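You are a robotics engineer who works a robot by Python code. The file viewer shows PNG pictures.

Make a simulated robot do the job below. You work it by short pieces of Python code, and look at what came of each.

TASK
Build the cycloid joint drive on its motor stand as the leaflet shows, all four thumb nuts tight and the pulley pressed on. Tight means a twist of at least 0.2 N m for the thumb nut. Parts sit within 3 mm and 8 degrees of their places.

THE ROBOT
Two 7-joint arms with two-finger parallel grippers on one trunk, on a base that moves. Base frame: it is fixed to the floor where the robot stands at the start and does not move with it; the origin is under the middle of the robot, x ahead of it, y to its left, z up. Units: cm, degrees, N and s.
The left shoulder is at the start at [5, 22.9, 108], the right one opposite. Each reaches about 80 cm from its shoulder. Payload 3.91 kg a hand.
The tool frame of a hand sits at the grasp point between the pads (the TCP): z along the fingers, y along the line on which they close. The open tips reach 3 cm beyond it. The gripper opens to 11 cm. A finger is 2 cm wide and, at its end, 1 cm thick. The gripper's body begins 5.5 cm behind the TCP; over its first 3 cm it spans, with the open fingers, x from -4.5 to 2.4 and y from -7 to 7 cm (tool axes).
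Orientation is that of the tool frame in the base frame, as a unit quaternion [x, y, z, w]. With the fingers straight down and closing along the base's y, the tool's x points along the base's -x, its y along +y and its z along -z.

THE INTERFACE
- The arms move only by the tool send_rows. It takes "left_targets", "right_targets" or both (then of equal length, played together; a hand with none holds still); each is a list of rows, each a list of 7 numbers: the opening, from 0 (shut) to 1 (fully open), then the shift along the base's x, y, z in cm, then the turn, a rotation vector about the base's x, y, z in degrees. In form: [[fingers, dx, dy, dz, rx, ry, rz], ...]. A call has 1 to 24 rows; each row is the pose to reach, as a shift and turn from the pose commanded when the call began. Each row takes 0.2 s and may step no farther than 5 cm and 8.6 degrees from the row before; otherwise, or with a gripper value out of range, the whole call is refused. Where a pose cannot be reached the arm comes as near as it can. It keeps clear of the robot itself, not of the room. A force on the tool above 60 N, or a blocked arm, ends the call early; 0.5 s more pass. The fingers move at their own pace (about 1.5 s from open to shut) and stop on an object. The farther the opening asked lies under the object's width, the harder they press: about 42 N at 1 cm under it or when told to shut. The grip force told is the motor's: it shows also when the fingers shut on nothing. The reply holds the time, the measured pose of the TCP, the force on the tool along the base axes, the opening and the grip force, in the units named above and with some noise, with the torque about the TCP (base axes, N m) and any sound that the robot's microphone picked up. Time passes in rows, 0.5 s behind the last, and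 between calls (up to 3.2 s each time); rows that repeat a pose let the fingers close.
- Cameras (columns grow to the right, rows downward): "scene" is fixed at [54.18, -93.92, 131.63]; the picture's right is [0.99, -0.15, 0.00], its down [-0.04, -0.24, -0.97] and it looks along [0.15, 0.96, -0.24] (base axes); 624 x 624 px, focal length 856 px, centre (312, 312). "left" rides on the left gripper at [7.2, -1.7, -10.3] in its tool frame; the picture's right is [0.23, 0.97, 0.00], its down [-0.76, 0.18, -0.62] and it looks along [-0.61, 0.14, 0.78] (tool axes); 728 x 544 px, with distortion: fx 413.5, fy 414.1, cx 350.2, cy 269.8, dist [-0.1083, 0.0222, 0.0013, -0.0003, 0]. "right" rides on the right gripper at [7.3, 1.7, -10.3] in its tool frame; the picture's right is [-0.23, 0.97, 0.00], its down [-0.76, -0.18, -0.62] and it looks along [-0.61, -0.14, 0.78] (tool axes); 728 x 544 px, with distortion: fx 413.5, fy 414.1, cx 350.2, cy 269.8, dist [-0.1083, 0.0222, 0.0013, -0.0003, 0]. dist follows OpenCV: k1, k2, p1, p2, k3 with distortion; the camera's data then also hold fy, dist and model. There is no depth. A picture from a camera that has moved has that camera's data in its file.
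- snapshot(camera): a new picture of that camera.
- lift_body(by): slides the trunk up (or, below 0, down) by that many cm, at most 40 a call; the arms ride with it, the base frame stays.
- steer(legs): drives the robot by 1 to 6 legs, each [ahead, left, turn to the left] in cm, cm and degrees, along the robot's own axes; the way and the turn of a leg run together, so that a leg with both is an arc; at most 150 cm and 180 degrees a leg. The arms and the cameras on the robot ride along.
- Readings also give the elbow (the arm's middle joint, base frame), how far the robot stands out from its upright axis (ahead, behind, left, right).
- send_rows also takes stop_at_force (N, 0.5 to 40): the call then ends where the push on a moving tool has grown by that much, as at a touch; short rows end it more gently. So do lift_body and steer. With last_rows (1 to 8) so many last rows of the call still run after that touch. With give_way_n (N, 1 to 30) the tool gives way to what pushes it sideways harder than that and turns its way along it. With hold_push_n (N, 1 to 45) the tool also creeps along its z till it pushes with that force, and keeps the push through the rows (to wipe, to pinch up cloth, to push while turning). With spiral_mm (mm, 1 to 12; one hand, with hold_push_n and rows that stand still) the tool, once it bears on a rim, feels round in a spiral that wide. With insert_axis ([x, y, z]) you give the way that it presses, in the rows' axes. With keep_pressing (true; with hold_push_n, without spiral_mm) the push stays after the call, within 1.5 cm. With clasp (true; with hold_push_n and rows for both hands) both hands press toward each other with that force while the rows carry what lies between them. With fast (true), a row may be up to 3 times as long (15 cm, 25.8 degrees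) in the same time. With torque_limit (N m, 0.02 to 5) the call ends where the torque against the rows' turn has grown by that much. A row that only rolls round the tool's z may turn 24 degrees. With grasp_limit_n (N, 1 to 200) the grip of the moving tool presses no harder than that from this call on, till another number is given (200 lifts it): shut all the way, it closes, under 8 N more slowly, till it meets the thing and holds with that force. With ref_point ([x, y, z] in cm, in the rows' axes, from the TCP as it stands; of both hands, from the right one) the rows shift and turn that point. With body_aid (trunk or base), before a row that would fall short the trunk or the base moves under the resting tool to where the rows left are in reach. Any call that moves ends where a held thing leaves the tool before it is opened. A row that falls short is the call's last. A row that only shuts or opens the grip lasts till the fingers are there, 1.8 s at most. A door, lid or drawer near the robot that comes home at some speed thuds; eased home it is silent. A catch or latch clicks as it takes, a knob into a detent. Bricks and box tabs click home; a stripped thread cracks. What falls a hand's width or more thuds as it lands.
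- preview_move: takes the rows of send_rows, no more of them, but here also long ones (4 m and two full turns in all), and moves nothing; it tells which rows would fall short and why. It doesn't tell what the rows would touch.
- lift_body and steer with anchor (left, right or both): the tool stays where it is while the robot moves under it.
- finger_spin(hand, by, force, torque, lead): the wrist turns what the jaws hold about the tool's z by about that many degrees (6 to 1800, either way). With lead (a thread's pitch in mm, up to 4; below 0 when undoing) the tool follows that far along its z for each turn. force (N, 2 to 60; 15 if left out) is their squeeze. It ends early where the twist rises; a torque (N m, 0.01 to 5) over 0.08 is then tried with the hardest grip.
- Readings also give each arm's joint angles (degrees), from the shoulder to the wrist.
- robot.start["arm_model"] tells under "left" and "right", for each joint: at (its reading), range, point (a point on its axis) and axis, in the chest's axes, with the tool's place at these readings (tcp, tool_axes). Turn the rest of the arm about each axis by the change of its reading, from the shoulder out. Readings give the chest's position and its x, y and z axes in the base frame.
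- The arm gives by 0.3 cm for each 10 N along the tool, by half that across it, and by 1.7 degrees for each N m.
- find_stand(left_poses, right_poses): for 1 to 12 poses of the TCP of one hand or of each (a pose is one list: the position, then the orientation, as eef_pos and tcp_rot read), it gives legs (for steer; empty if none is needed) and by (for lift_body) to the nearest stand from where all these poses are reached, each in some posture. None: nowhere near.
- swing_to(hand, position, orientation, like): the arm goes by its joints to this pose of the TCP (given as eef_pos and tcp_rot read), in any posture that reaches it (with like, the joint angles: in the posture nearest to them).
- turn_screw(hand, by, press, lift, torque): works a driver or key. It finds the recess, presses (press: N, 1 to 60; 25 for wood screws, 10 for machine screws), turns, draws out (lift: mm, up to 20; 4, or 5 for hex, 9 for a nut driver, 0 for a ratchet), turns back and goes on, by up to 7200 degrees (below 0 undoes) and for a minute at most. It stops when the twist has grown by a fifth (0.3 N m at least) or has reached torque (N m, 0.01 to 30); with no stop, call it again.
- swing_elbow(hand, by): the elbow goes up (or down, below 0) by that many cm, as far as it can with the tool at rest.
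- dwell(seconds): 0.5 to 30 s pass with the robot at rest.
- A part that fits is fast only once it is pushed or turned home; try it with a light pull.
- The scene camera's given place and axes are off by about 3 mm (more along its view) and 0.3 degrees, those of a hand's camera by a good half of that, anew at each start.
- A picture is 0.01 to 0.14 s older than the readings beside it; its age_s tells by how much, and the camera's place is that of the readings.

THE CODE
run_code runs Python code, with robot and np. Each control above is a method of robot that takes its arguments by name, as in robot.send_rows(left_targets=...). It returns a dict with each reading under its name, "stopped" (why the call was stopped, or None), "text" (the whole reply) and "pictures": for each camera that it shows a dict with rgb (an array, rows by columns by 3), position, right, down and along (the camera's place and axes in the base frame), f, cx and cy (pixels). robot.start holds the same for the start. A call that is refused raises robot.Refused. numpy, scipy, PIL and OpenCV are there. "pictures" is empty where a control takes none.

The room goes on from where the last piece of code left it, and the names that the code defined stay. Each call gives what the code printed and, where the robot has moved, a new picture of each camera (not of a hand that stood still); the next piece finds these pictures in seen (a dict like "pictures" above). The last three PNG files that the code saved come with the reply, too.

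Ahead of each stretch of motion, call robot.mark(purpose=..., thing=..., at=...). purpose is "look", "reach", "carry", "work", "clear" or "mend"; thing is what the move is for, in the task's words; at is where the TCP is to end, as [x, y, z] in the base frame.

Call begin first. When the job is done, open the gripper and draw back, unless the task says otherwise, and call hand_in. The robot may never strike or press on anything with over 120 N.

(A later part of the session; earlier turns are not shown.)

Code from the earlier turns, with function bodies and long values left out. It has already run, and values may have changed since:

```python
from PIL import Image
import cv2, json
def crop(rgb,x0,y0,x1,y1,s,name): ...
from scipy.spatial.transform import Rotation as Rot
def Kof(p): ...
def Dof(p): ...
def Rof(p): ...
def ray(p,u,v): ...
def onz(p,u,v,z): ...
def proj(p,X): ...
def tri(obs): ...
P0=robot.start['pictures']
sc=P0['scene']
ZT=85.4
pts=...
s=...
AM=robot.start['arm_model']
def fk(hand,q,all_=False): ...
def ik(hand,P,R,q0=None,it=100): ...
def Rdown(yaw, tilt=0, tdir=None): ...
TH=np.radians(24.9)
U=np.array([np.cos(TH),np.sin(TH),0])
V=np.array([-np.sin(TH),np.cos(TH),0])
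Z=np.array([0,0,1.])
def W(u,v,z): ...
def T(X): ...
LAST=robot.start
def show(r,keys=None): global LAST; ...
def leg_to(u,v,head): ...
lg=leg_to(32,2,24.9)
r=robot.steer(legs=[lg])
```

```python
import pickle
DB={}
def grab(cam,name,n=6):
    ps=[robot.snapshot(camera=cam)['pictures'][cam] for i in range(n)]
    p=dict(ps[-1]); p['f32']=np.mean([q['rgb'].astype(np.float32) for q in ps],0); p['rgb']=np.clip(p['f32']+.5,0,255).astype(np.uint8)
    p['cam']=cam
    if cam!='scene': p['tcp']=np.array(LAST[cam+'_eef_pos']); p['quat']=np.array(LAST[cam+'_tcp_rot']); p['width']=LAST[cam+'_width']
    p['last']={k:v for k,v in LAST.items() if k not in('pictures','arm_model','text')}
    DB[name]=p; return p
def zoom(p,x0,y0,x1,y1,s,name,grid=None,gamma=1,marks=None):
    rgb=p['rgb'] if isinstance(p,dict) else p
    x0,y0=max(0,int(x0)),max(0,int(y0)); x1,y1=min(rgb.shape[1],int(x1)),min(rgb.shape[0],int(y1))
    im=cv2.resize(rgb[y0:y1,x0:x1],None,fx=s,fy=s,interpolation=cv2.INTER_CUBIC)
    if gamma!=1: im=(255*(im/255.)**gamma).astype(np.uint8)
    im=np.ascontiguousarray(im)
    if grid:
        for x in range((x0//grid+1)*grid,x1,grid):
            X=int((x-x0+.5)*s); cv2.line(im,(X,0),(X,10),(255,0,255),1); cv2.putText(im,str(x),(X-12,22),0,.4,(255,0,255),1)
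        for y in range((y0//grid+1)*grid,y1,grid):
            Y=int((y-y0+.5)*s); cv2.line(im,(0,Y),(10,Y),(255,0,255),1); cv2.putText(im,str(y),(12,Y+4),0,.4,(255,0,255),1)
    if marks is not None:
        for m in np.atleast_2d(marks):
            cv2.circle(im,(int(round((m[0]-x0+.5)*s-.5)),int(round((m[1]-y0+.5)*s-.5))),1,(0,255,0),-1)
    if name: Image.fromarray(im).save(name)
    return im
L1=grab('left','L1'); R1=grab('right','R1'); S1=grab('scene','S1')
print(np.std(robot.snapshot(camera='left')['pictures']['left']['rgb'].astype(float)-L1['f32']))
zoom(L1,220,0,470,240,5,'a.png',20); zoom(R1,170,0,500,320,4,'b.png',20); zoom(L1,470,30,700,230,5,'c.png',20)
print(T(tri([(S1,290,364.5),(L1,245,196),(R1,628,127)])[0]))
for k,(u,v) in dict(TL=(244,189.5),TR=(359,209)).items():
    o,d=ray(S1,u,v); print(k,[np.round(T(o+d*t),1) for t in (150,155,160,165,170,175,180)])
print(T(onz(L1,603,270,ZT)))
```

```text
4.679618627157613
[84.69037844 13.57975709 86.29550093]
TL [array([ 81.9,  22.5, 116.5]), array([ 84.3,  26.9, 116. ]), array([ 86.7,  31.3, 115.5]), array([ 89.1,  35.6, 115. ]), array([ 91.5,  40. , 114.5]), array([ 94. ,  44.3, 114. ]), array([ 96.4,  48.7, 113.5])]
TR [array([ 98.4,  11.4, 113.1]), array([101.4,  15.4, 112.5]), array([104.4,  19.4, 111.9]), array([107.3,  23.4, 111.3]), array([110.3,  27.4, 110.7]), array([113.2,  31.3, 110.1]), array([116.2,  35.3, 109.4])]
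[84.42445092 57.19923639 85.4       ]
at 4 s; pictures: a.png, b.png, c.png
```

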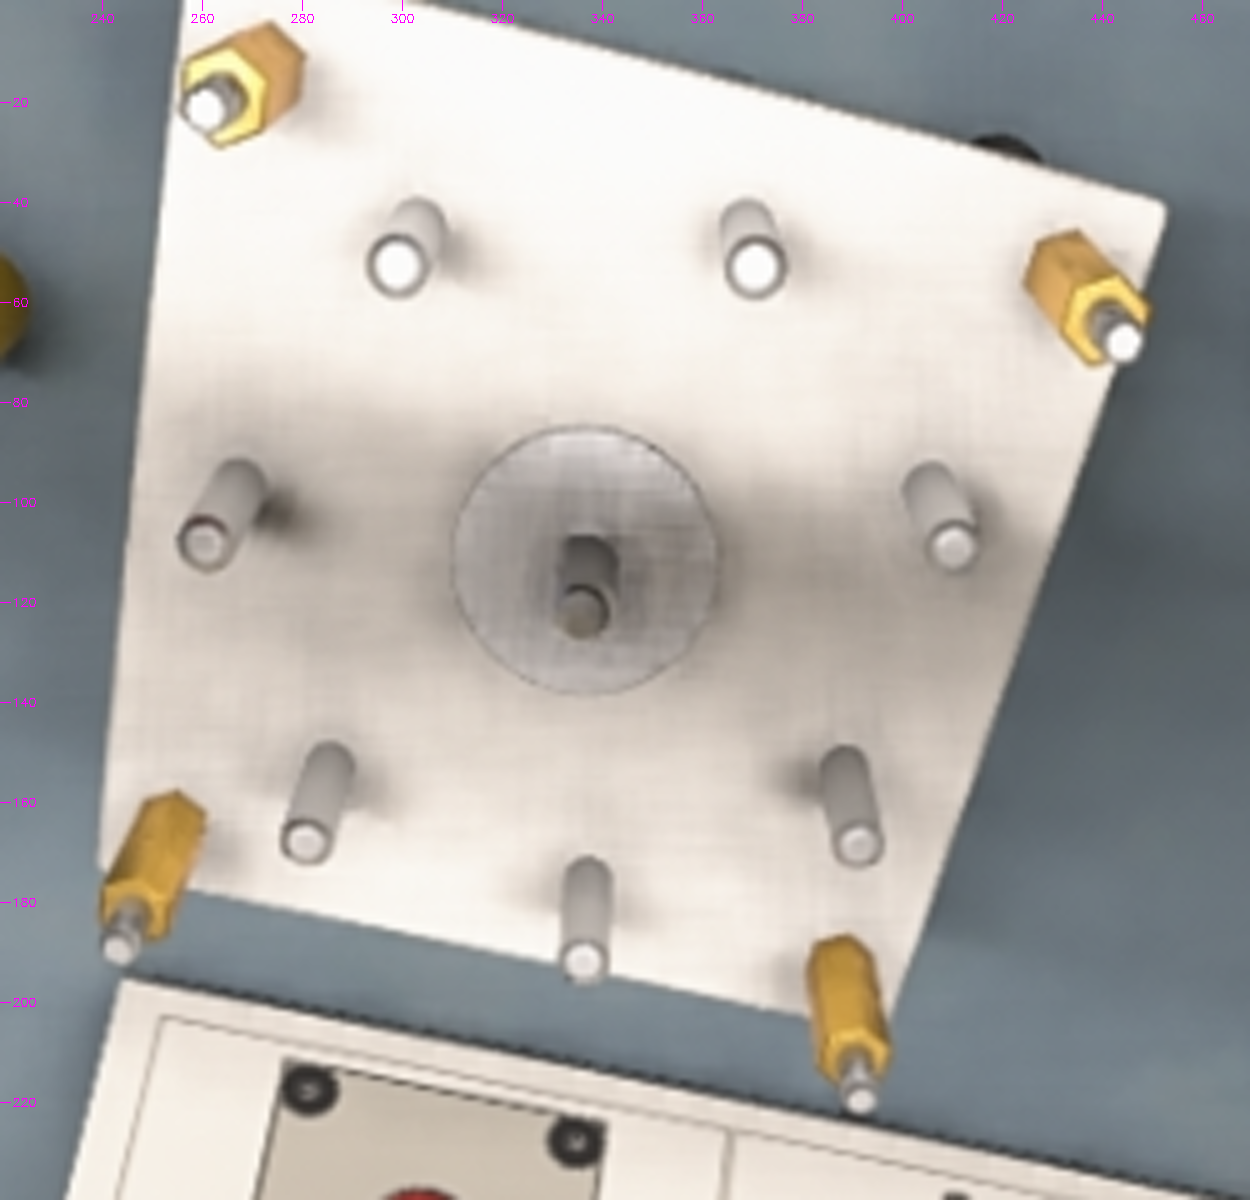

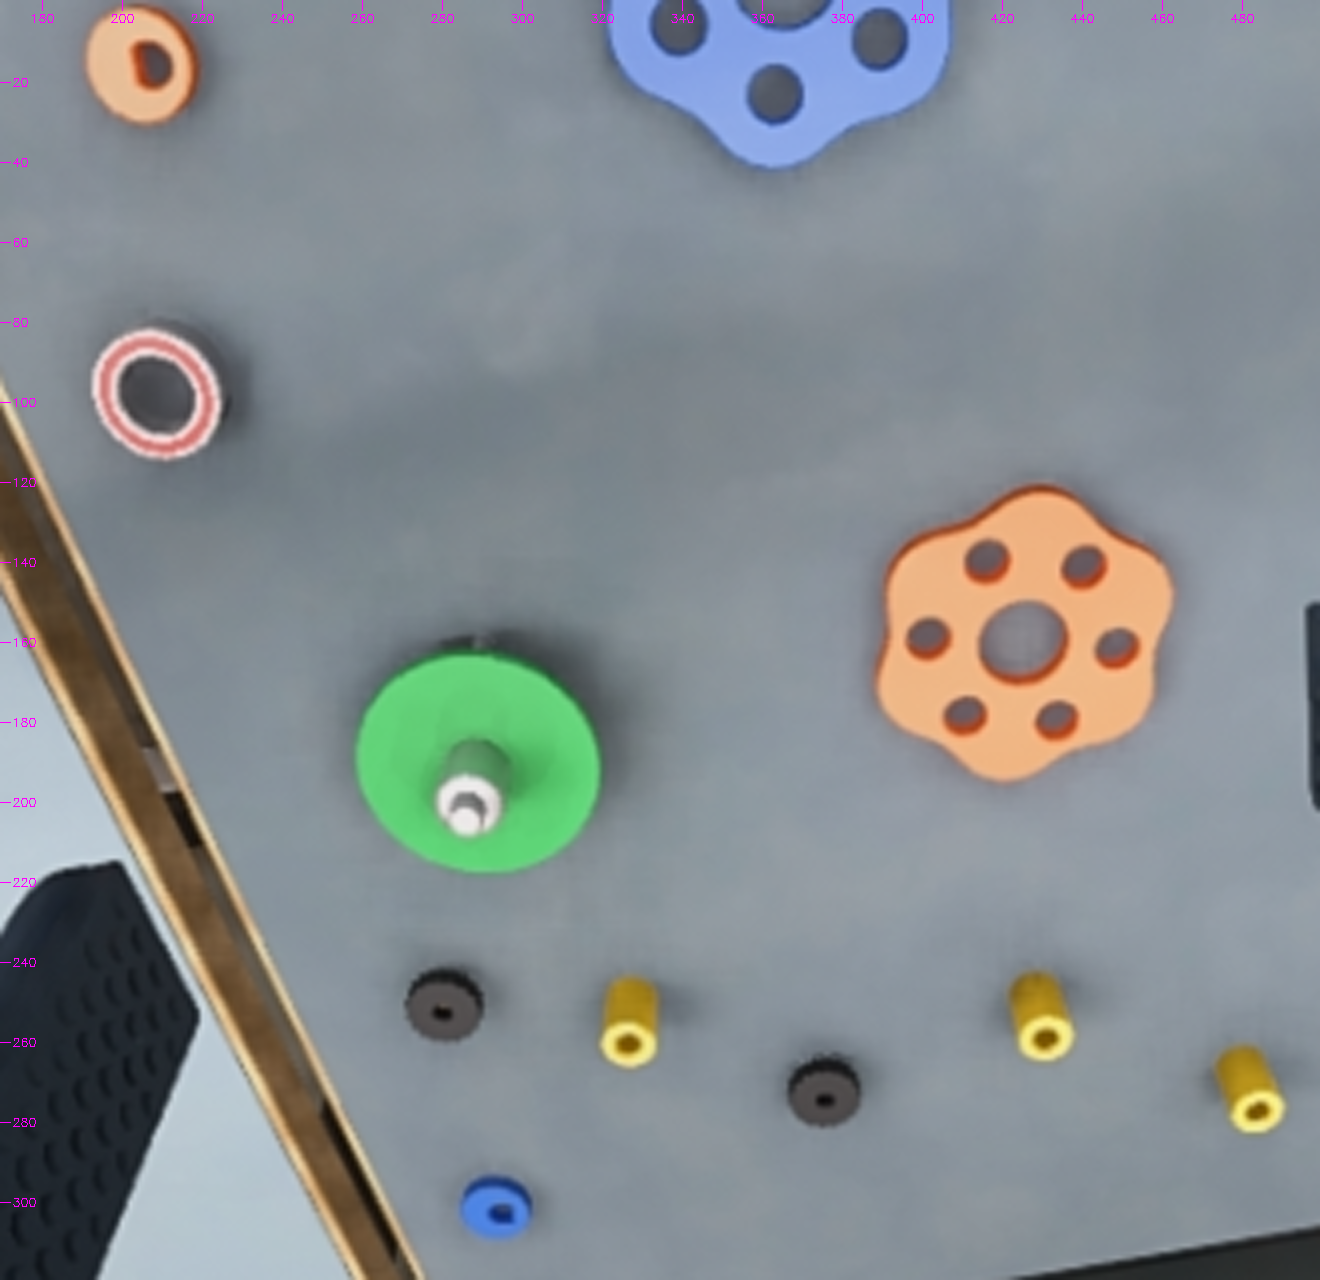

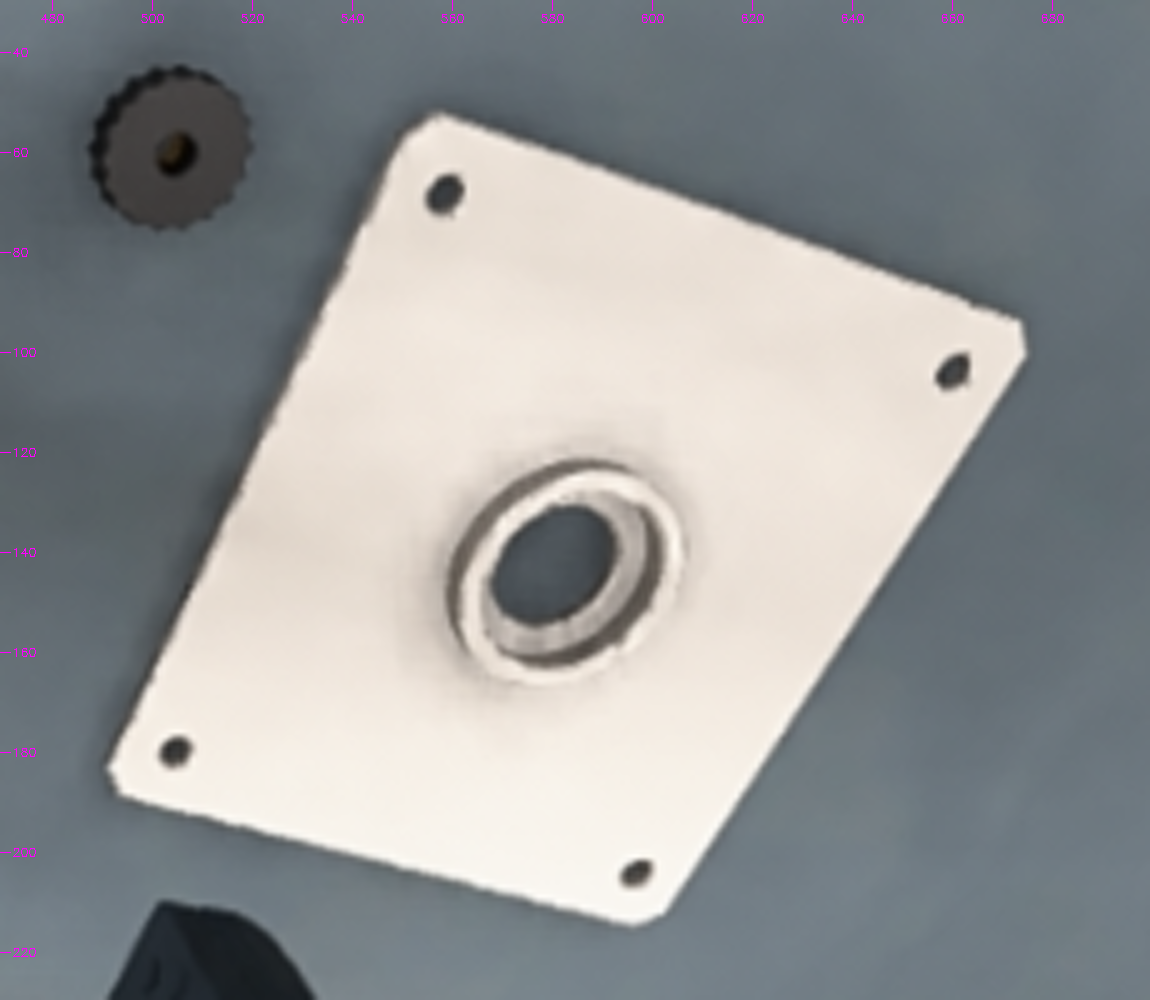

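```python
from scipy.interpolate import PchipInterpolator
from scipy.spatial.transform import Slerp
YAW0=24.9
def RD(yaw=0,tilt=0,tdir=None): return Rdown(yaw+YAW0,tilt,None if tdir is None else tdir+YAW0)
GRIP={'left':1.0,'right':1.0}
def cur(h): return np.array(LAST[h+'_eef_pos'],float),Rot.from_quat(LAST[h+'_tcp_rot']).as_matrix()
def path(h,wps,vmax=4.0,wmax=7.5,n=None,start=None):
    P0_,R0=cur(h) if start is None else start
    Ps=[P0_]+[np.array(w[0],float) for w in wps]; Rs=[R0]; gs=[GRIP[h]]
    for w in wps:
        Rs.append(Rs[-1] if w[1] is None else w[1]); gs.append(gs[-1] if len(w)<3 or w[2] is None else w[2])
    RR=Rot.from_matrix(np.array(Rs))
    d=[max(np.linalg.norm(Ps[i+1]-Ps[i])/vmax,np.degrees((RR[i+1]*RR[i].inv()).magnitude())/wmax,0.3) for i in range(len(wps))]
    s=np.r_[0,np.cumsum(d)]
    fP=PchipInterpolator(s,np.array(Ps)); fR=Slerp(s,RR)
    N=n or int(np.ceil(s[-1]))+1
    while True:
        t=np.arange(N+1)/N; a=min(0.5,1.5/N)
        vel=lambda x:np.minimum(1,np.minimum(x/a,(1-x)/a))
        xx=np.linspace(0,1,2001); cs=np.cumsum(vel(xx)); cs=(cs-cs[0])/(cs[-1]-cs[0])
        ss=np.clip(np.interp(t,xx,cs)*s[-1],0,s[-1]); PP=fP(ss); RRr=fR(ss)
        if np.linalg.norm(np.diff(PP,axis=0),axis=1).max()<min(4.9,vmax*1.25) and np.degrees((RRr[1:]*RRr[:-1].inv()).magnitude()).max()<8.4: break
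        N+=1
    gg=np.interp(ss,s,gs)
    return [(PP[i],RRr[i],float(gg[i])) for i in range(N+1)]
def torows(pa,i0,i1):
    P,R,_=pa[i0]
    return [[float(np.clip(g,0,1))]+[float(x) for x in (p-P)]+[float(x) for x in np.degrees((r*R.inv()).as_rotvec())] for p,r,g in pa[i0+1:i1+1]]
def go(left=None,right=None,vmax=4.0,wmax=7.5,preview=False,quiet=False,**kw):
    hs={h:w for h,w in (('left',left),('right',right)) if w is not None}
    pas={h:path(h,w,vmax,wmax) for h,w in hs.items()}
    N=max(len(p)-1 for p in pas.values())
    for h in hs:
        if len(pas[h])-1<N: pas[h]=path(h,hs[h],vmax,wmax,n=N)
    N=max(len(p)-1 for p in pas.values())
    for h in hs: pas[h]+= [pas[h][-1]]*(N+1-len(pas[h]))
    if preview:
        idx=sorted(set(np.round(np.linspace(1,N,min(N,24))).astype(int)))
        r=robot.preview_move(**{h+'_targets':[torows(pas[h],0,N)[i-1] for i in idx] for h in hs}); print(N,'rows;',r['text']); return r
    k=int(np.ceil(N/22)); cuts=np.round(np.linspace(0,N,k+1)).astype(int)
    for a,b in zip(cuts[:-1],cuts[1:]):
        r=robot.send_rows(**{h+'_targets':torows(pas[h],a,b) for h in hs},**kw)
        for h in hs: GRIP[h]=pas[h][b][2]
        if r['stopped']: break
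    show(r,[] if quiet else list(hs)); extra(r); return r
STD=('time','left_','right_','trunk travel','robot x','stands out','chest ')
def extra(r):
    for l in r['text'].split('\n'):
        if not l.startswith(STD): print('   >',l)
# nominal hand-eye from the pictures
HE={}
for h,p in (('left',L1),('right',R1)):
    R=Rot.from_quat(p['quat']).as_matrix(); HE[h]=(R.T@(p['position']-p['tcp']),R.T@Rof(p)); print(HE[h])
for h in ['left','right']:
    R=Rot.from_quat(robot.start[h+'_tcp_rot']).as_matrix(); p=P0[h]; print(R.T@(p['position']-robot.start[h+'_eef_pos']),R.T@Rof(p))
def simcam(h,P,R):
    p={k:DB['L1' if h=='left' else 'R1'][k] for k in('f','fy','cx','cy','dist')}
    Rc=R@HE[h][1]; p.update(position=P+R@HE[h][0],right=Rc[:,0],down=Rc[:,1],along=Rc[:,2]); return p
def leaf(a,b): return W(84.6+b*0.5,54-a,86.3+b*0.866)
for (u,v,z,yaw,tilt) in [(80,31,118,-10,42),(78,30,118,-8,40),(77,30,116,-8,45)]:
    p=simcam('left',W(u,v,z),RD(yaw,tilt)); print(T(p['position']).round(1))
    for b in (28,19,10,1): print(b,proj(p,[leaf(a,b) for a in (0,8,16,24,32,40)]).round().tolist())
```

```text
(array([  7.27686544,  -1.84383549, -10.21      ]), array([[ 2.27323828e-01, -7.61624727e-01, -6.06788083e-01],
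       [ 9.73880761e-01,  1.78211857e-01,  1.41106279e-01],
       [ 8.00000000e-04, -6.23000000e-01,  7.82200000e-01]]))
(array([  7.3044473 ,   1.74208832, -10.33020706]), array([[-0.22675151, -0.76154609, -0.60710577],
       [ 0.97389761, -0.17871734, -0.13952896],
       [-0.00229887, -0.62298748,  0.78230679]]))
[  7.28  -1.73 -10.33] [[ 2.270e-01 -7.619e-01 -6.066e-01]
 [ 9.739e-01  1.781e-01  1.408e-01]
 [ 8.000e-04 -6.228e-01  7.824e-01]]
[  7.30632597   1.83403265 -10.29367403] [[-0.22834754 -0.76054283 -0.60781855]
 [ 0.9735423  -0.17996929 -0.14055304]
 [-0.00244754 -0.62374283  0.78158145]]
[ 67.6  31.3 120.7]
28 [[648.0, 258.0], [555.0, 242.0], [456.0, 227.0], [355.0, 211.0], [255.0, 197.0], [161.0, 184.0]]
19 [[687.0, 145.0], [587.0, 125.0], [481.0, 107.0], [371.0, 90.0], [263.0, 77.0], [161.0, 67.0]]
10 [[729.0, 16.0], [621.0, -7.0], [507.0, -28.0], [390.0, -45.0], [275.0, -58.0], [165.0, -65.0]]
1 [[793.0, -148.0], [661.0, -162.0], [536.0, -180.0], [411.0, -196.0], [288.0, -208.0], [169.0, -218.0]]
[ 65.7  29.9 121.1]
28 [[626.0, 272.0], [541.0, 258.0], [450.0, 243.0], [356.0, 228.0], [262.0, 214.0], [170.0, 201.0]]
19 [[661.0, 169.0], [571.0, 151.0], [474.0, 133.0], [373.0, 116.0], [272.0, 102.0], [174.0, 89.0]]
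10 [[695.0, 55.0], [600.0, 32.0], [499.0, 11.0], [392.0, -8.0], [285.0, -22.0], [181.0, -33.0]]
1 [[736.0, -75.0], [632.0, -98.0], [524.0, -120.0], [413.0, -140.0], [301.0, -156.0], [190.0, -167.0]]
[ 64.5  29.9 118.1]
28 [[624.0, 278.0], [539.0, 263.0], [450.0, 247.0], [357.0, 232.0], [263.0, 217.0], [173.0, 202.0]]
19 [[665.0, 178.0], [574.0, 159.0], [477.0, 140.0], [375.0, 122.0], [272.0, 106.0], [174.0, 92.0]]
10 [[709.0, 62.0], [611.0, 37.0], [506.0, 14.0], [396.0, -7.0], [285.0, -23.0], [178.0, -35.0]]
1 [[766.0, -79.0], [653.0, -103.0], [539.0, -129.0], [420.0, -151.0], [300.0, -169.0], [183.0, -183.0]]
at 4 s; pictures: none, as the robot has not moved
```

```python
wp=[(W(78,32,116.5),RD(-8,44),1.0)]
go(left=wp,preview=True)
robot.mark(purpose='look',thing='leaflet',at=list(wp[-1][0]))
r=go(left=wp)
L2=grab('left','L2',8)
zoom(L2['rgb'][:300][::-1,::-1].copy(),0,0,728,300,2.5,'a.png')
```

```text
7 rows; every row is in reach
left uvz [ 77.9   31.93 116.58] xyz [57.22, 61.76, 116.58] F [0.6, -0.6, -0.9] M [0.01, 0.0, 0.01] w 11.02 gf 0.2 q [100.5, 75.2, -71.3, 123.9, 79.5, -79.0, 41.2]
t 5.9 stopped None base [28.84, 15.6, 25.2] chest [28.62, 15.61, 115.88]
   > left joints allow a turn about the tool's z of: [210.0, -130.0]
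at 6 s; pictures: scene, left, a.png
```

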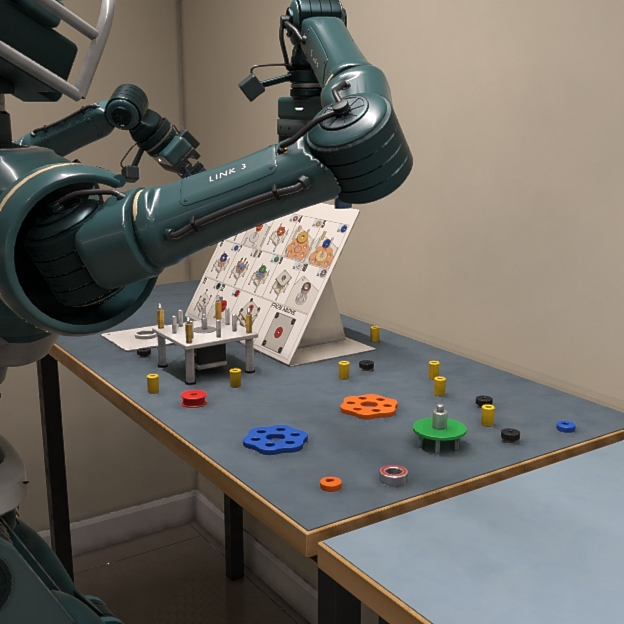

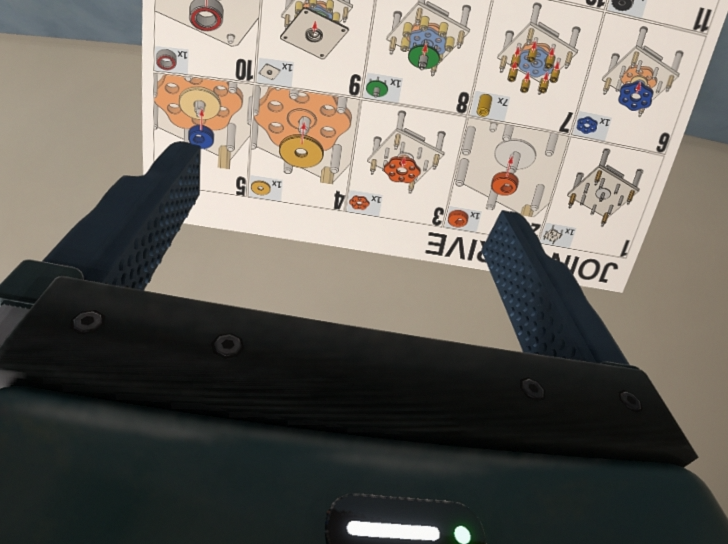

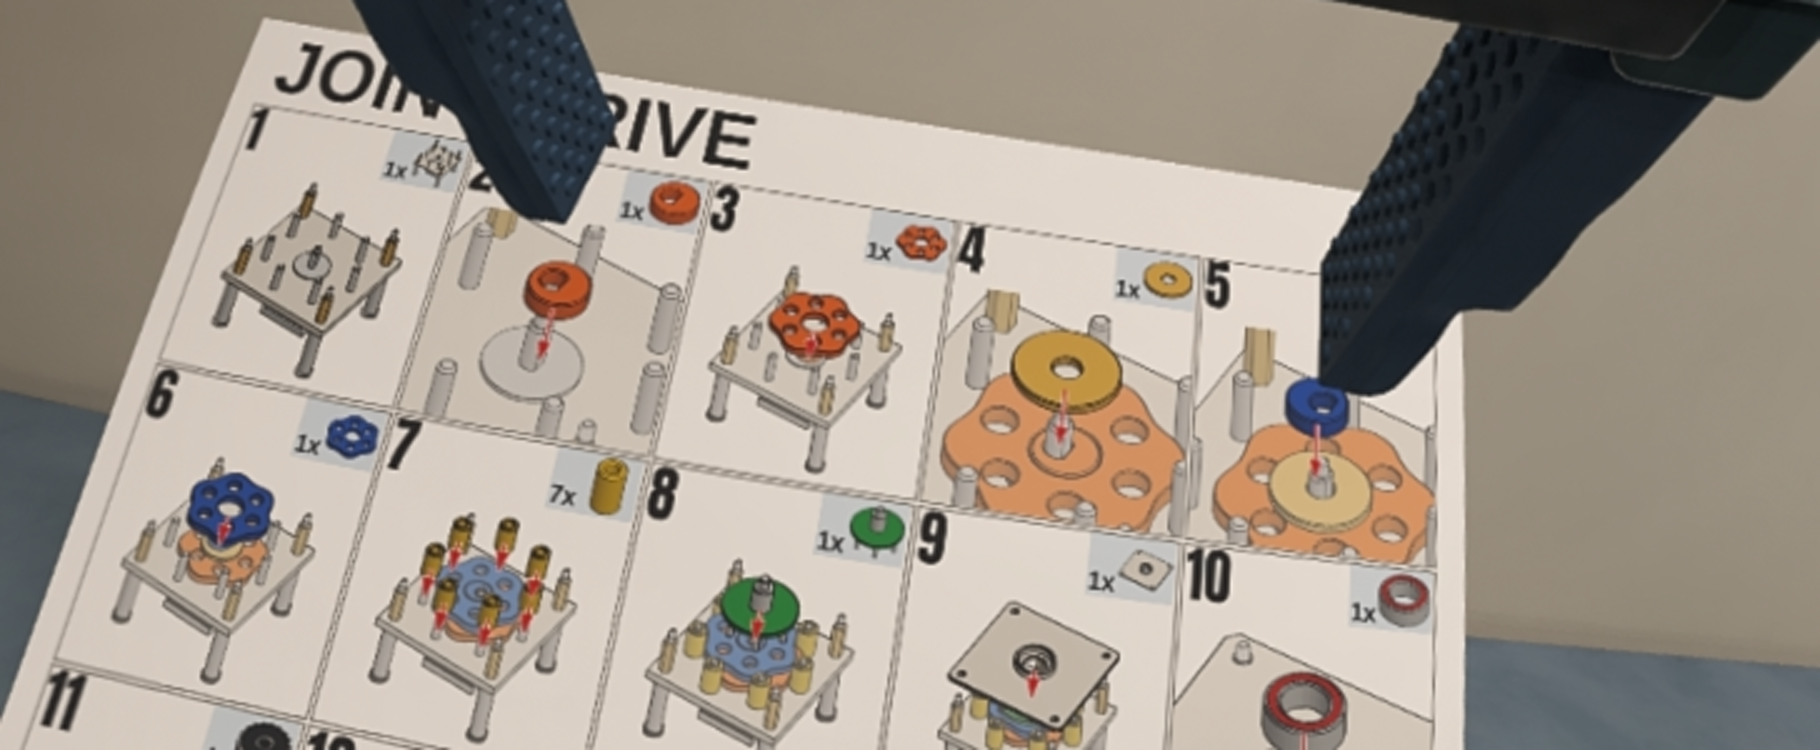

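```python
def rect_leaf(p,a0,a1,b0,b1,s):
    A,B=np.meshgrid(np.arange(a0,a1,1/s),np.arange(b1,b0,-1/s))
    X=(84.6+B[...,None]*.5)*U+(54-A[...,None])*V+(86.3+B[...,None]*.866)*Z
    uv=proj(p,X.reshape(-1,3)).reshape(*A.shape,2).astype(np.float32)
    return cv2.remap(p['rgb'],uv[...,0],uv[...,1],cv2.INTER_CUBIC)
Image.fromarray(rect_leaf(L2,7,42,18,29,55)).save('a.png')
Image.fromarray(np.vstack([rect_leaf(L2,0,42,9,20,45),rect_leaf(L1,0,42,-1,13,45)])).save('b.png')
Image.fromarray(np.hstack([zoom(L1,316,95,356,135,16,None),zoom(S1,184,298,224,338,16,None),zoom(S1,60,300,100,340,16,None)])).save('c.png')
```

```text
at 6 s; pictures: a.png, b.png, c.png
```

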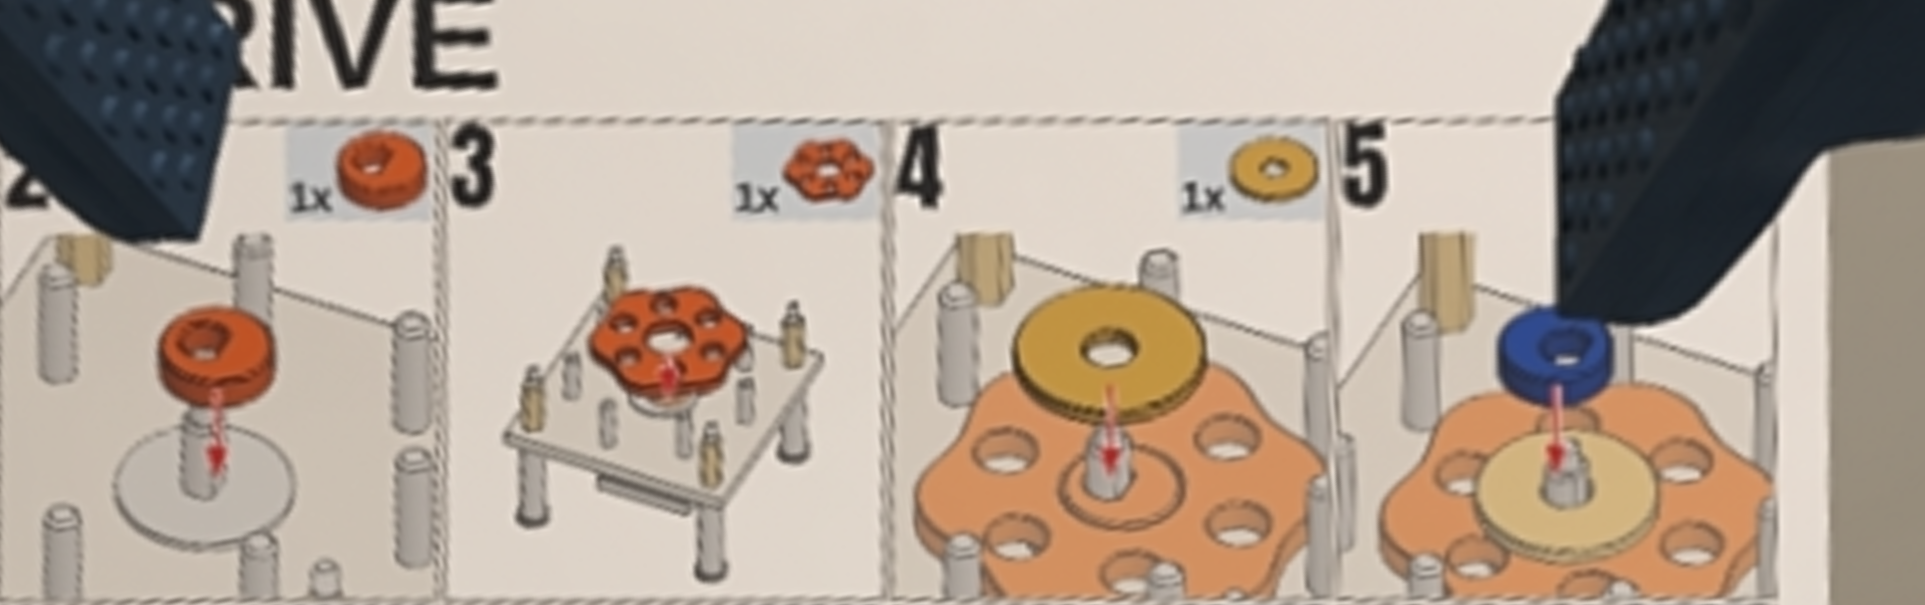

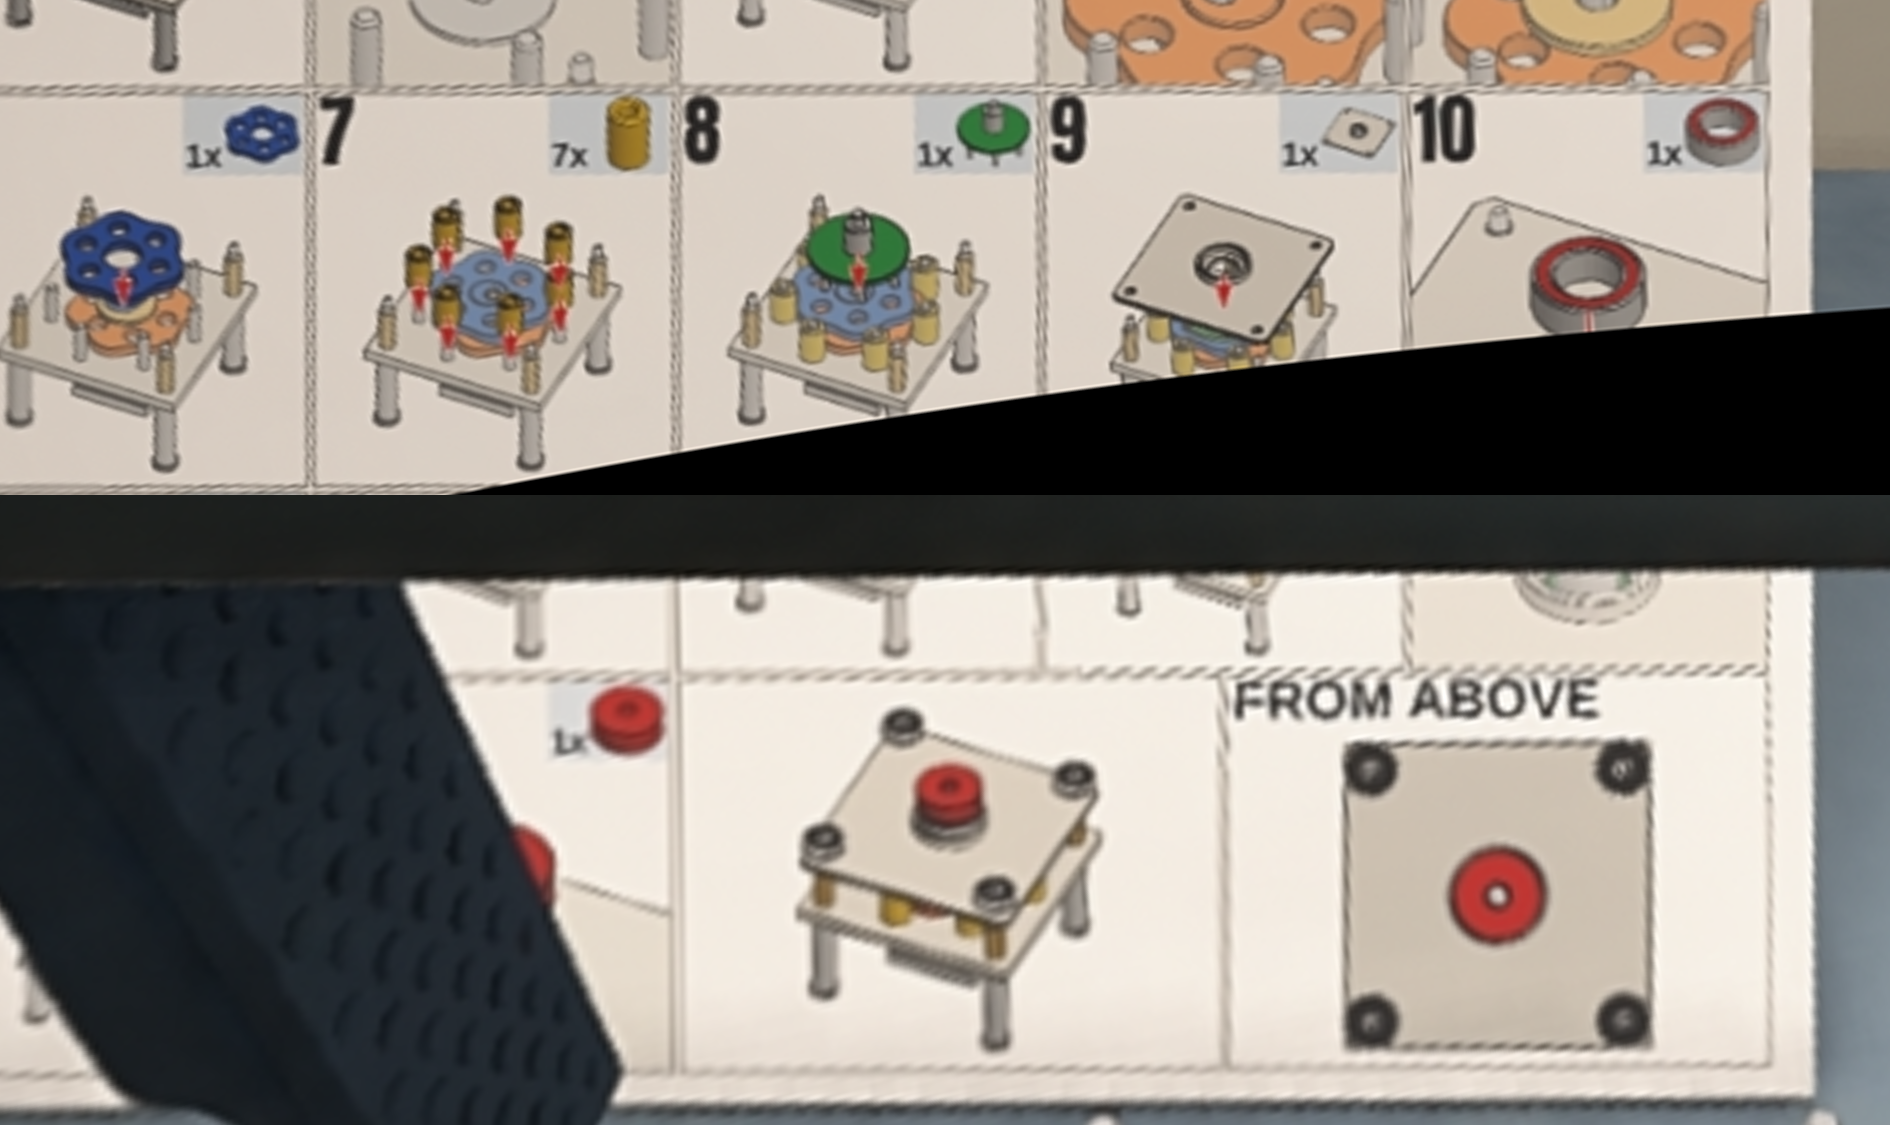

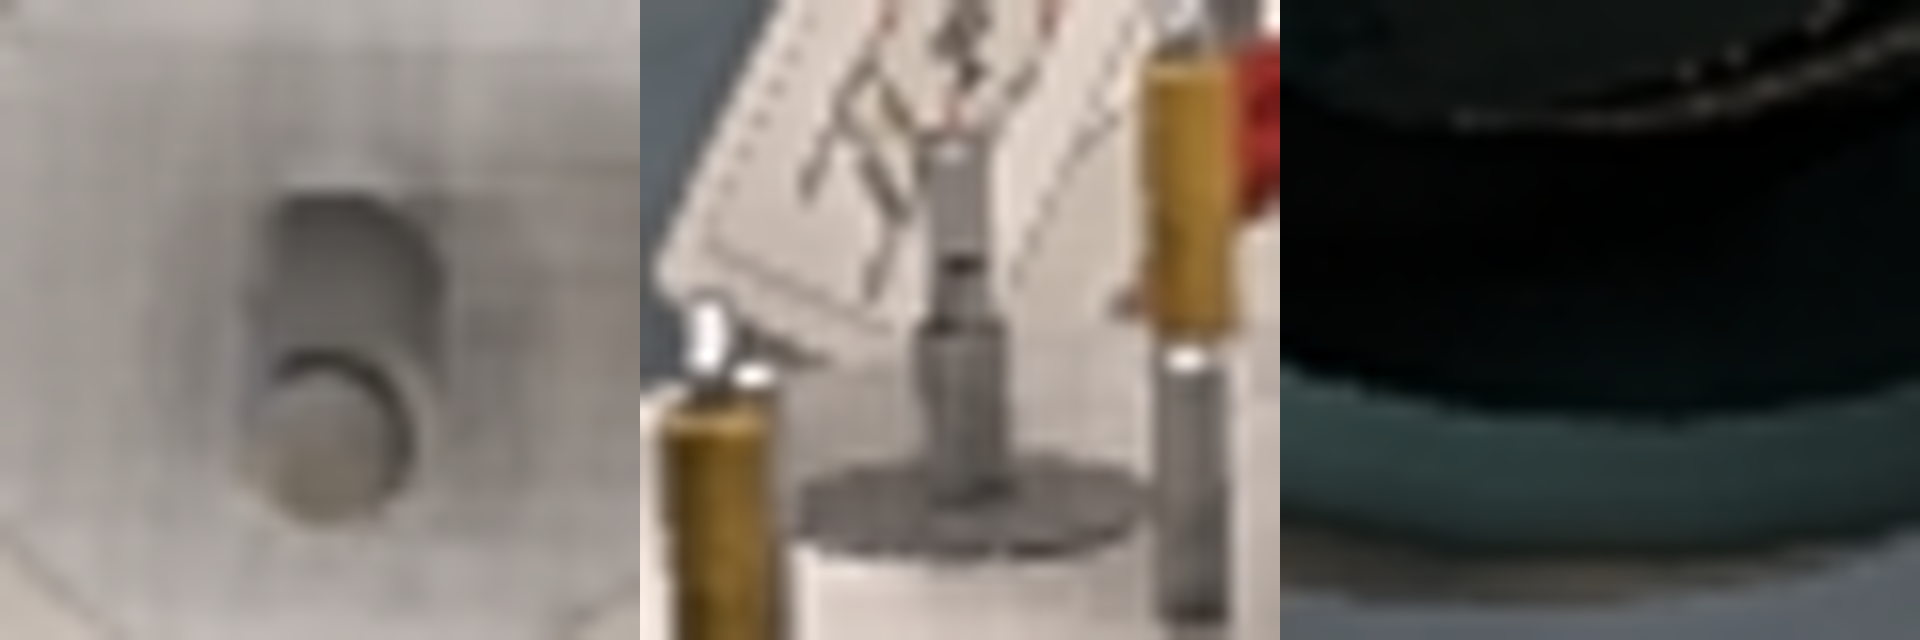

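```python
from scipy.optimize import least_squares
# fingertip corners in tool frame
def tool_ray(h,u,v):
    p=simcam(h,np.zeros(3),np.eye(3)); return ray(p,u,v)
for (u,v,y) in [(200,145,-5.5),(200,191,-5.5),(503,211,5.5),(482,250,5.5)]:
    o,d=tool_ray('left',u,v); print((o+d*(y-o[1])/d[1]).round(2))
# top points seen by the scene and a hand camera
for nm,obs in dict(ocam=[(S1,330.8,481.3),(R1,204.3,15.8)],bear=[(S1,393.6,470.6),(R1,208.3,97.7)],odisc=[(S1,369,404),(R1,425,159.5)],bcam=[(S1,566,424),(R1,293,301.3)],
   r7=[(S1,488,407),(R1,326.3,260)],r6=[(S1,439.7,378.3),(R1,430.3,258.7)],r5=[(S1,433.8,362.3),(R1,483.3,276.7)],carr=[(S1,440,405.3),(R1,285.8,204)],
   nut1=[(S1,510.3,432),(R1,280,252.3)],nut2=[(S1,484,398),(R1,375.5,274)],
   r2=[(S1,235,370),(R1,622,18.5),(L1,207,66)],studC=[(S1,248.4,309),(L1,243,188.5)],studA=[(S1,188,317.5),(L1,260,20.8)],studB=[(S1,159.5,304),(L1,443.6,67.6)],studD=[(S1,218,296.3),(L1,391,219)],nut4=[(S1,143.5,349.5),(L1,504.5,60)]).items():
    X,res=tri(obs); print(nm,T(X).round(2),res)
for (u,v) in [(12,430),(25,470),(28,490),(60,560),(120,620),(30,365)]:
    o,d=ray(S1,u,v); o=T(o); d=T(d); print((u,v),[(o+d*(vv-o[1])/d[1]).round(0) for vv in(-8,2)])
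```

```text
[ 1.25 -5.5   2.67]
[-0.54 -5.5   2.79]
[1.01 5.5  3.1 ]
[-0.89  5.5   3.16]
ocam [ 63.9  -29.62  86.84] [array([-2. ,  0.4]), array([-0.4,  2.7])]
bear [ 71.4  -32.24  87.29] [array([-2.4,  0.8]), array([-0.6,  2.9])]
odisc [ 83.86 -10.7   86.83] [array([-2.5,  0.9]), array([-1.2,  3.4])]
bcam [102.34 -32.56  86.55] [array([-2.7,  2.3]), array([-0.8,  3.2])]
r7 [ 94.31 -25.16  88.57] [array([-2.3,  1.6]), array([-0.7,  2.9])]
r6 [ 97.05 -11.73  88.68] [array([-2.3,  1.4]), array([-0.9,  3.1])]
r5 [101.8   -4.86  88.68] [array([-2.4,  1.5]), array([-1. ,  3.4])]
carr [ 83.52 -26.87  91.6 ] [array([-2.4,  1.3]), array([-0.8,  3.2])]
nut1 [ 92.65 -31.23  87.17] [array([-2.1,  1.5]), array([-0.6,  2.5])]
nut2 [ 99.22 -19.41  87.22] [array([-2.4,  1.7]), array([-0.8,  3. ])]
r2 [71.99  9.82 88.73] [array([-3. ,  1.3]), array([0.5, 2. ]), array([-3.3,  3.3])]
studC [77.81 15.15 97.06] [array([-2.1,  1.3]), array([-2.7,  5. ])]
studA [66.55 15.1  97.3 ] [array([-2.5,  0.6]), array([-3.6,  6.4])]
studB [66.47 26.19 97.42] [array([-2.3,  0.2]), array([-4.3,  5.4])]
studD [77.77 26.32 97.15] [array([-2.3,  1.1]), array([-3.2,  5.2])]
nut4 [66.03 33.36 87.6 ] [array([-2.2, -0. ]), array([-3.5,  3.8])]
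(12, 430) [array([33., -8., 93.]), array([35.,  2., 89.])]
(25, 470) [array([34., -8., 88.]), array([36.,  2., 83.])]
(28, 490) [array([34., -8., 85.]), array([36.,  2., 80.])]
(60, 560) [array([37., -8., 74.]), array([40.,  2., 69.])]
(120, 620) [array([45., -8., 63.]), array([48.,  2., 56.])]
(30, 365) [array([ 35.,  -8., 101.]), array([38.,  2., 98.])]
at 6 s; pictures: none, as the robot has not moved
```

```python
ZT=86.0
def pose(u,v,z,yaw=0,tilt=0,tdir=None): return [float(x) for x in W(u,v,z)]+[float(x) for x in Rot.from_matrix(RD(yaw,tilt,tdir)).as_quat()]
rp=[pose(63.9,-29.6,89.2),pose(65.5,-13.8,89.2),pose(102.3,-32.5,89.2),pose(102.3,-32.5,96),pose(101.8,-4.9,90),pose(72.2,20.7,96,45),pose(72.2,20.7,104,45),pose(65.5,-13.8,98)]
lp=[pose(65,65,89.2),pose(72.2,20.7,96),pose(72.2,20.7,104),pose(60,15,90),pose(63,6,90)]
print(robot.find_stand(right_poses=rp))
print(robot.find_stand(left_poses=lp,right_poses=rp))
def reach(h,P,R,base,cz=115.8,q0=None):
    Rb=Rot.from_euler('z',base[2]+YAW0,degrees=True).as_matrix(); c=W(base[0],base[1],cz)
    return ik(h,Rb.T@(P-c),Rb.T@R,q0)
for base in [(41,5,0),(42,3,0),(40,0,0)]:
    print(base)
    for p_ in rp:
        q,e=reach('right',np.array(p_[:3]),Rot.from_quat(p_[3:]).as_matrix(),base); print('  ',T(p_[:3]).round(0),q.round(0),round(e,1))
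```

```text
{'stopped': None, 'text': 'legs: [[0.0, -15.0, 0.0], [0.0, 0.0, 60.0]]\nby: -30.0', 'legs': [[0.0, -15.0, 0.0], [0.0, 0.0, 60.0]], 'by': -30.0, 'pictures': {}}
{'stopped': None, 'text': 'legs: None\nby: None', 'legs': None, 'by': None, 'pictures': {}}
(41, 5, 0)
   [ 64. -30.  89.] [  71.   96.  -92.  134.  -97.   76. -142.] 3.5
   [ 66. -14.  89.] [  72.   54.  -91.  134. -101.   89.  -99.] 4.5
   [102. -33.  89.] [  84.   37.  -94.   48.  -90.   80. -167.] 1.2
   [102. -33.  96.] [  90.   37.  -91.   47.  -90.   88. -170.] 0.5
   [102.  -5.  90.] [  84.   10.  -92.   46.  -92.   84. -143.] 0.0
   [72. 21. 96.] [  94.  -13.  -94.   88.  -86.   85. -124.] 0.0
   [ 72.  21. 104.] [ 102.  -13.  -87.   86.  -78.   91. -126.] 0.0
   [ 66. -14.  98.] [ 82.  53. -79. 134. -80. 100. -98.] 5.5
(42, 3, 0)
   [ 64. -30.  89.] [  67.   93.  -89.  134.  -95.   77. -139.] 4.8
   [ 66. -14.  89.] [  72.   48.  -92.  134. -101.   91.  -93.] 4.8
   [102. -33.  89.] [  82.   37.  -89.   49.  -92.   83. -168.] 0.0
   [102. -33.  96.] [  88.   38.  -88.   51.  -92.   90. -167.] 0.0
   [102.  -5.  90.] [  84.    9.  -92.   49.  -92.   84. -140.] 0.0
   [72. 21. 96.] [  94.  -17.  -95.   85.  -85.   84. -124.] 0.0
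   [ 72.  21. 104.] [ 103.  -16.  -87.   83.  -78.   90. -125.] 0.0
   [ 66. -14.  98.] [ 83.  46. -81. 134. -80. 100. -91.] 5.8
(40, 0, 0)
   [ 64. -30.  89.] [  68.   84.  -87.  134.  -97.   81. -129.] 4.4
   [ 66. -14.  89.] [  83.   45. -103.  142. -107.   83.  -81.] 0.0
   [102. -33.  89.] [  82.   29.  -89.   41.  -92.   83. -169.] 0.0
   [102. -33.  96.] [  88.   31.  -88.   44.  -92.   90. -167.] 0.0
   [102.  -5.  90.] [  84.   -3.  -92.   30.  -92.   84. -147.] 0.0
   [72. 21. 96.] [  96.  -13.  -98.   84.  -84.   77. -124.] 4.7
   [ 72.  21. 104.] [  99.  -15.  -84.   80.  -83.   90. -126.] 3.4
   [ 66. -14.  98.] [ 89.  41. -86. 134. -82.  95. -87.] 3.6
at 6 s; pictures: scene
```

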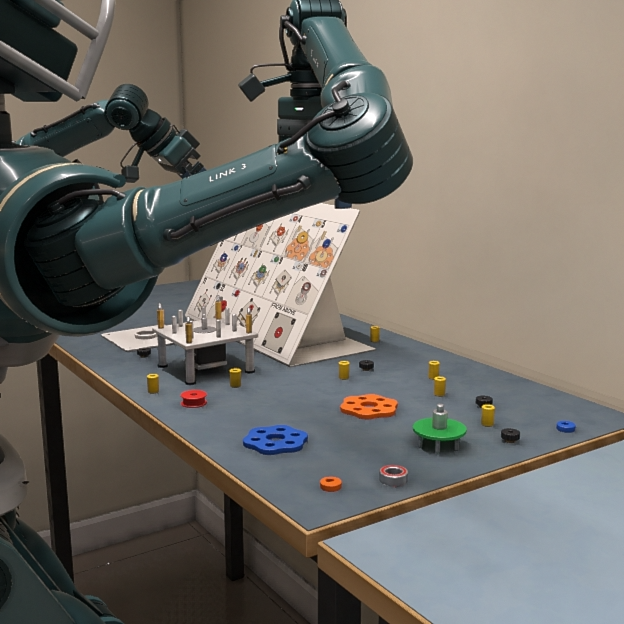

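```python
print(T(onz(S1,79.5,316,86.8))+[-.5,0,0])
robot.mark(purpose='reach',thing='orange cam',at=list(W(63.9,-29.6,96)))
r=robot.steer(legs=[leg_to(35.5,9,24.9)]); show(r)
wl=[(W(64,63.5,99),RD(10),0.55)]; wr=[(W(63.9,-29.6,95.5),RD(-5),0.42)]
wl=[(W(72,58,110),RD(4,12),0.7)]+wl; wr=[(W(65,-27.5,104),RD(-4),0.6)]+wr
pr=go(left=wl,right=wr,preview=True)
if 'every row' in pr['text']:
    r=go(left=wl,right=wr)
    L3=grab('left','L3'); R3=grab('right','R3')
```

```text
[65.40462941 66.89047427 86.8       ]
left uvz [ 80.65  38.86 116.52] xyz [56.79, 69.2, 116.52] F [-0.1, 0.3, 0.3] M [-0.01, -0.05, 0.02] w 11.02 gf 0.1 q [100.4, 75.3, -71.3, 124.0, 79.5, -79.0, 41.3]
right uvz [ 72.24  -9.68 121.48] xyz [69.6, 21.64, 121.48] F [1.0, 0.5, -0.4] M [0.0, -0.01, -0.03] w 11.03 gf 0.1 q [116.6, 44.3, -76.1, 104.1, -61.1, 115.1, -111.2]
t 7.6 stopped None base [28.05, 22.95, 24.9] chest [28.02, 22.95, 115.94]
11 rows; every row is in reach
left uvz [64.09 63.7  98.74] xyz [31.31, 84.76, 98.74] F [0.1, 0.5, -0.2] M [0.0, 0.0, -0.03] w 6.01 gf 0.1 q [87.0, 104.7, -83.7, 106.4, 91.8, -92.9, 11.7]
right uvz [ 63.98 -29.38  95.52] xyz [70.4, 0.29, 95.52] F [-0.4, -0.6, -0.1] M [-0.01, 0.01, 0.04] w 4.57 gf 0.1 q [100.0, 97.7, -101.7, 131.7, -92.0, 89.6, -140.8]
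t 10.5 stopped None base [28.05, 22.97, 24.9] chest [27.99, 23.09, 115.64]
   > left joints allow a turn about the tool's z of: [180.0, -160.0]
   > right joints allow a turn about the tool's z of: [310.0, -30.0]
at 11 s; pictures: scene, right, left
```

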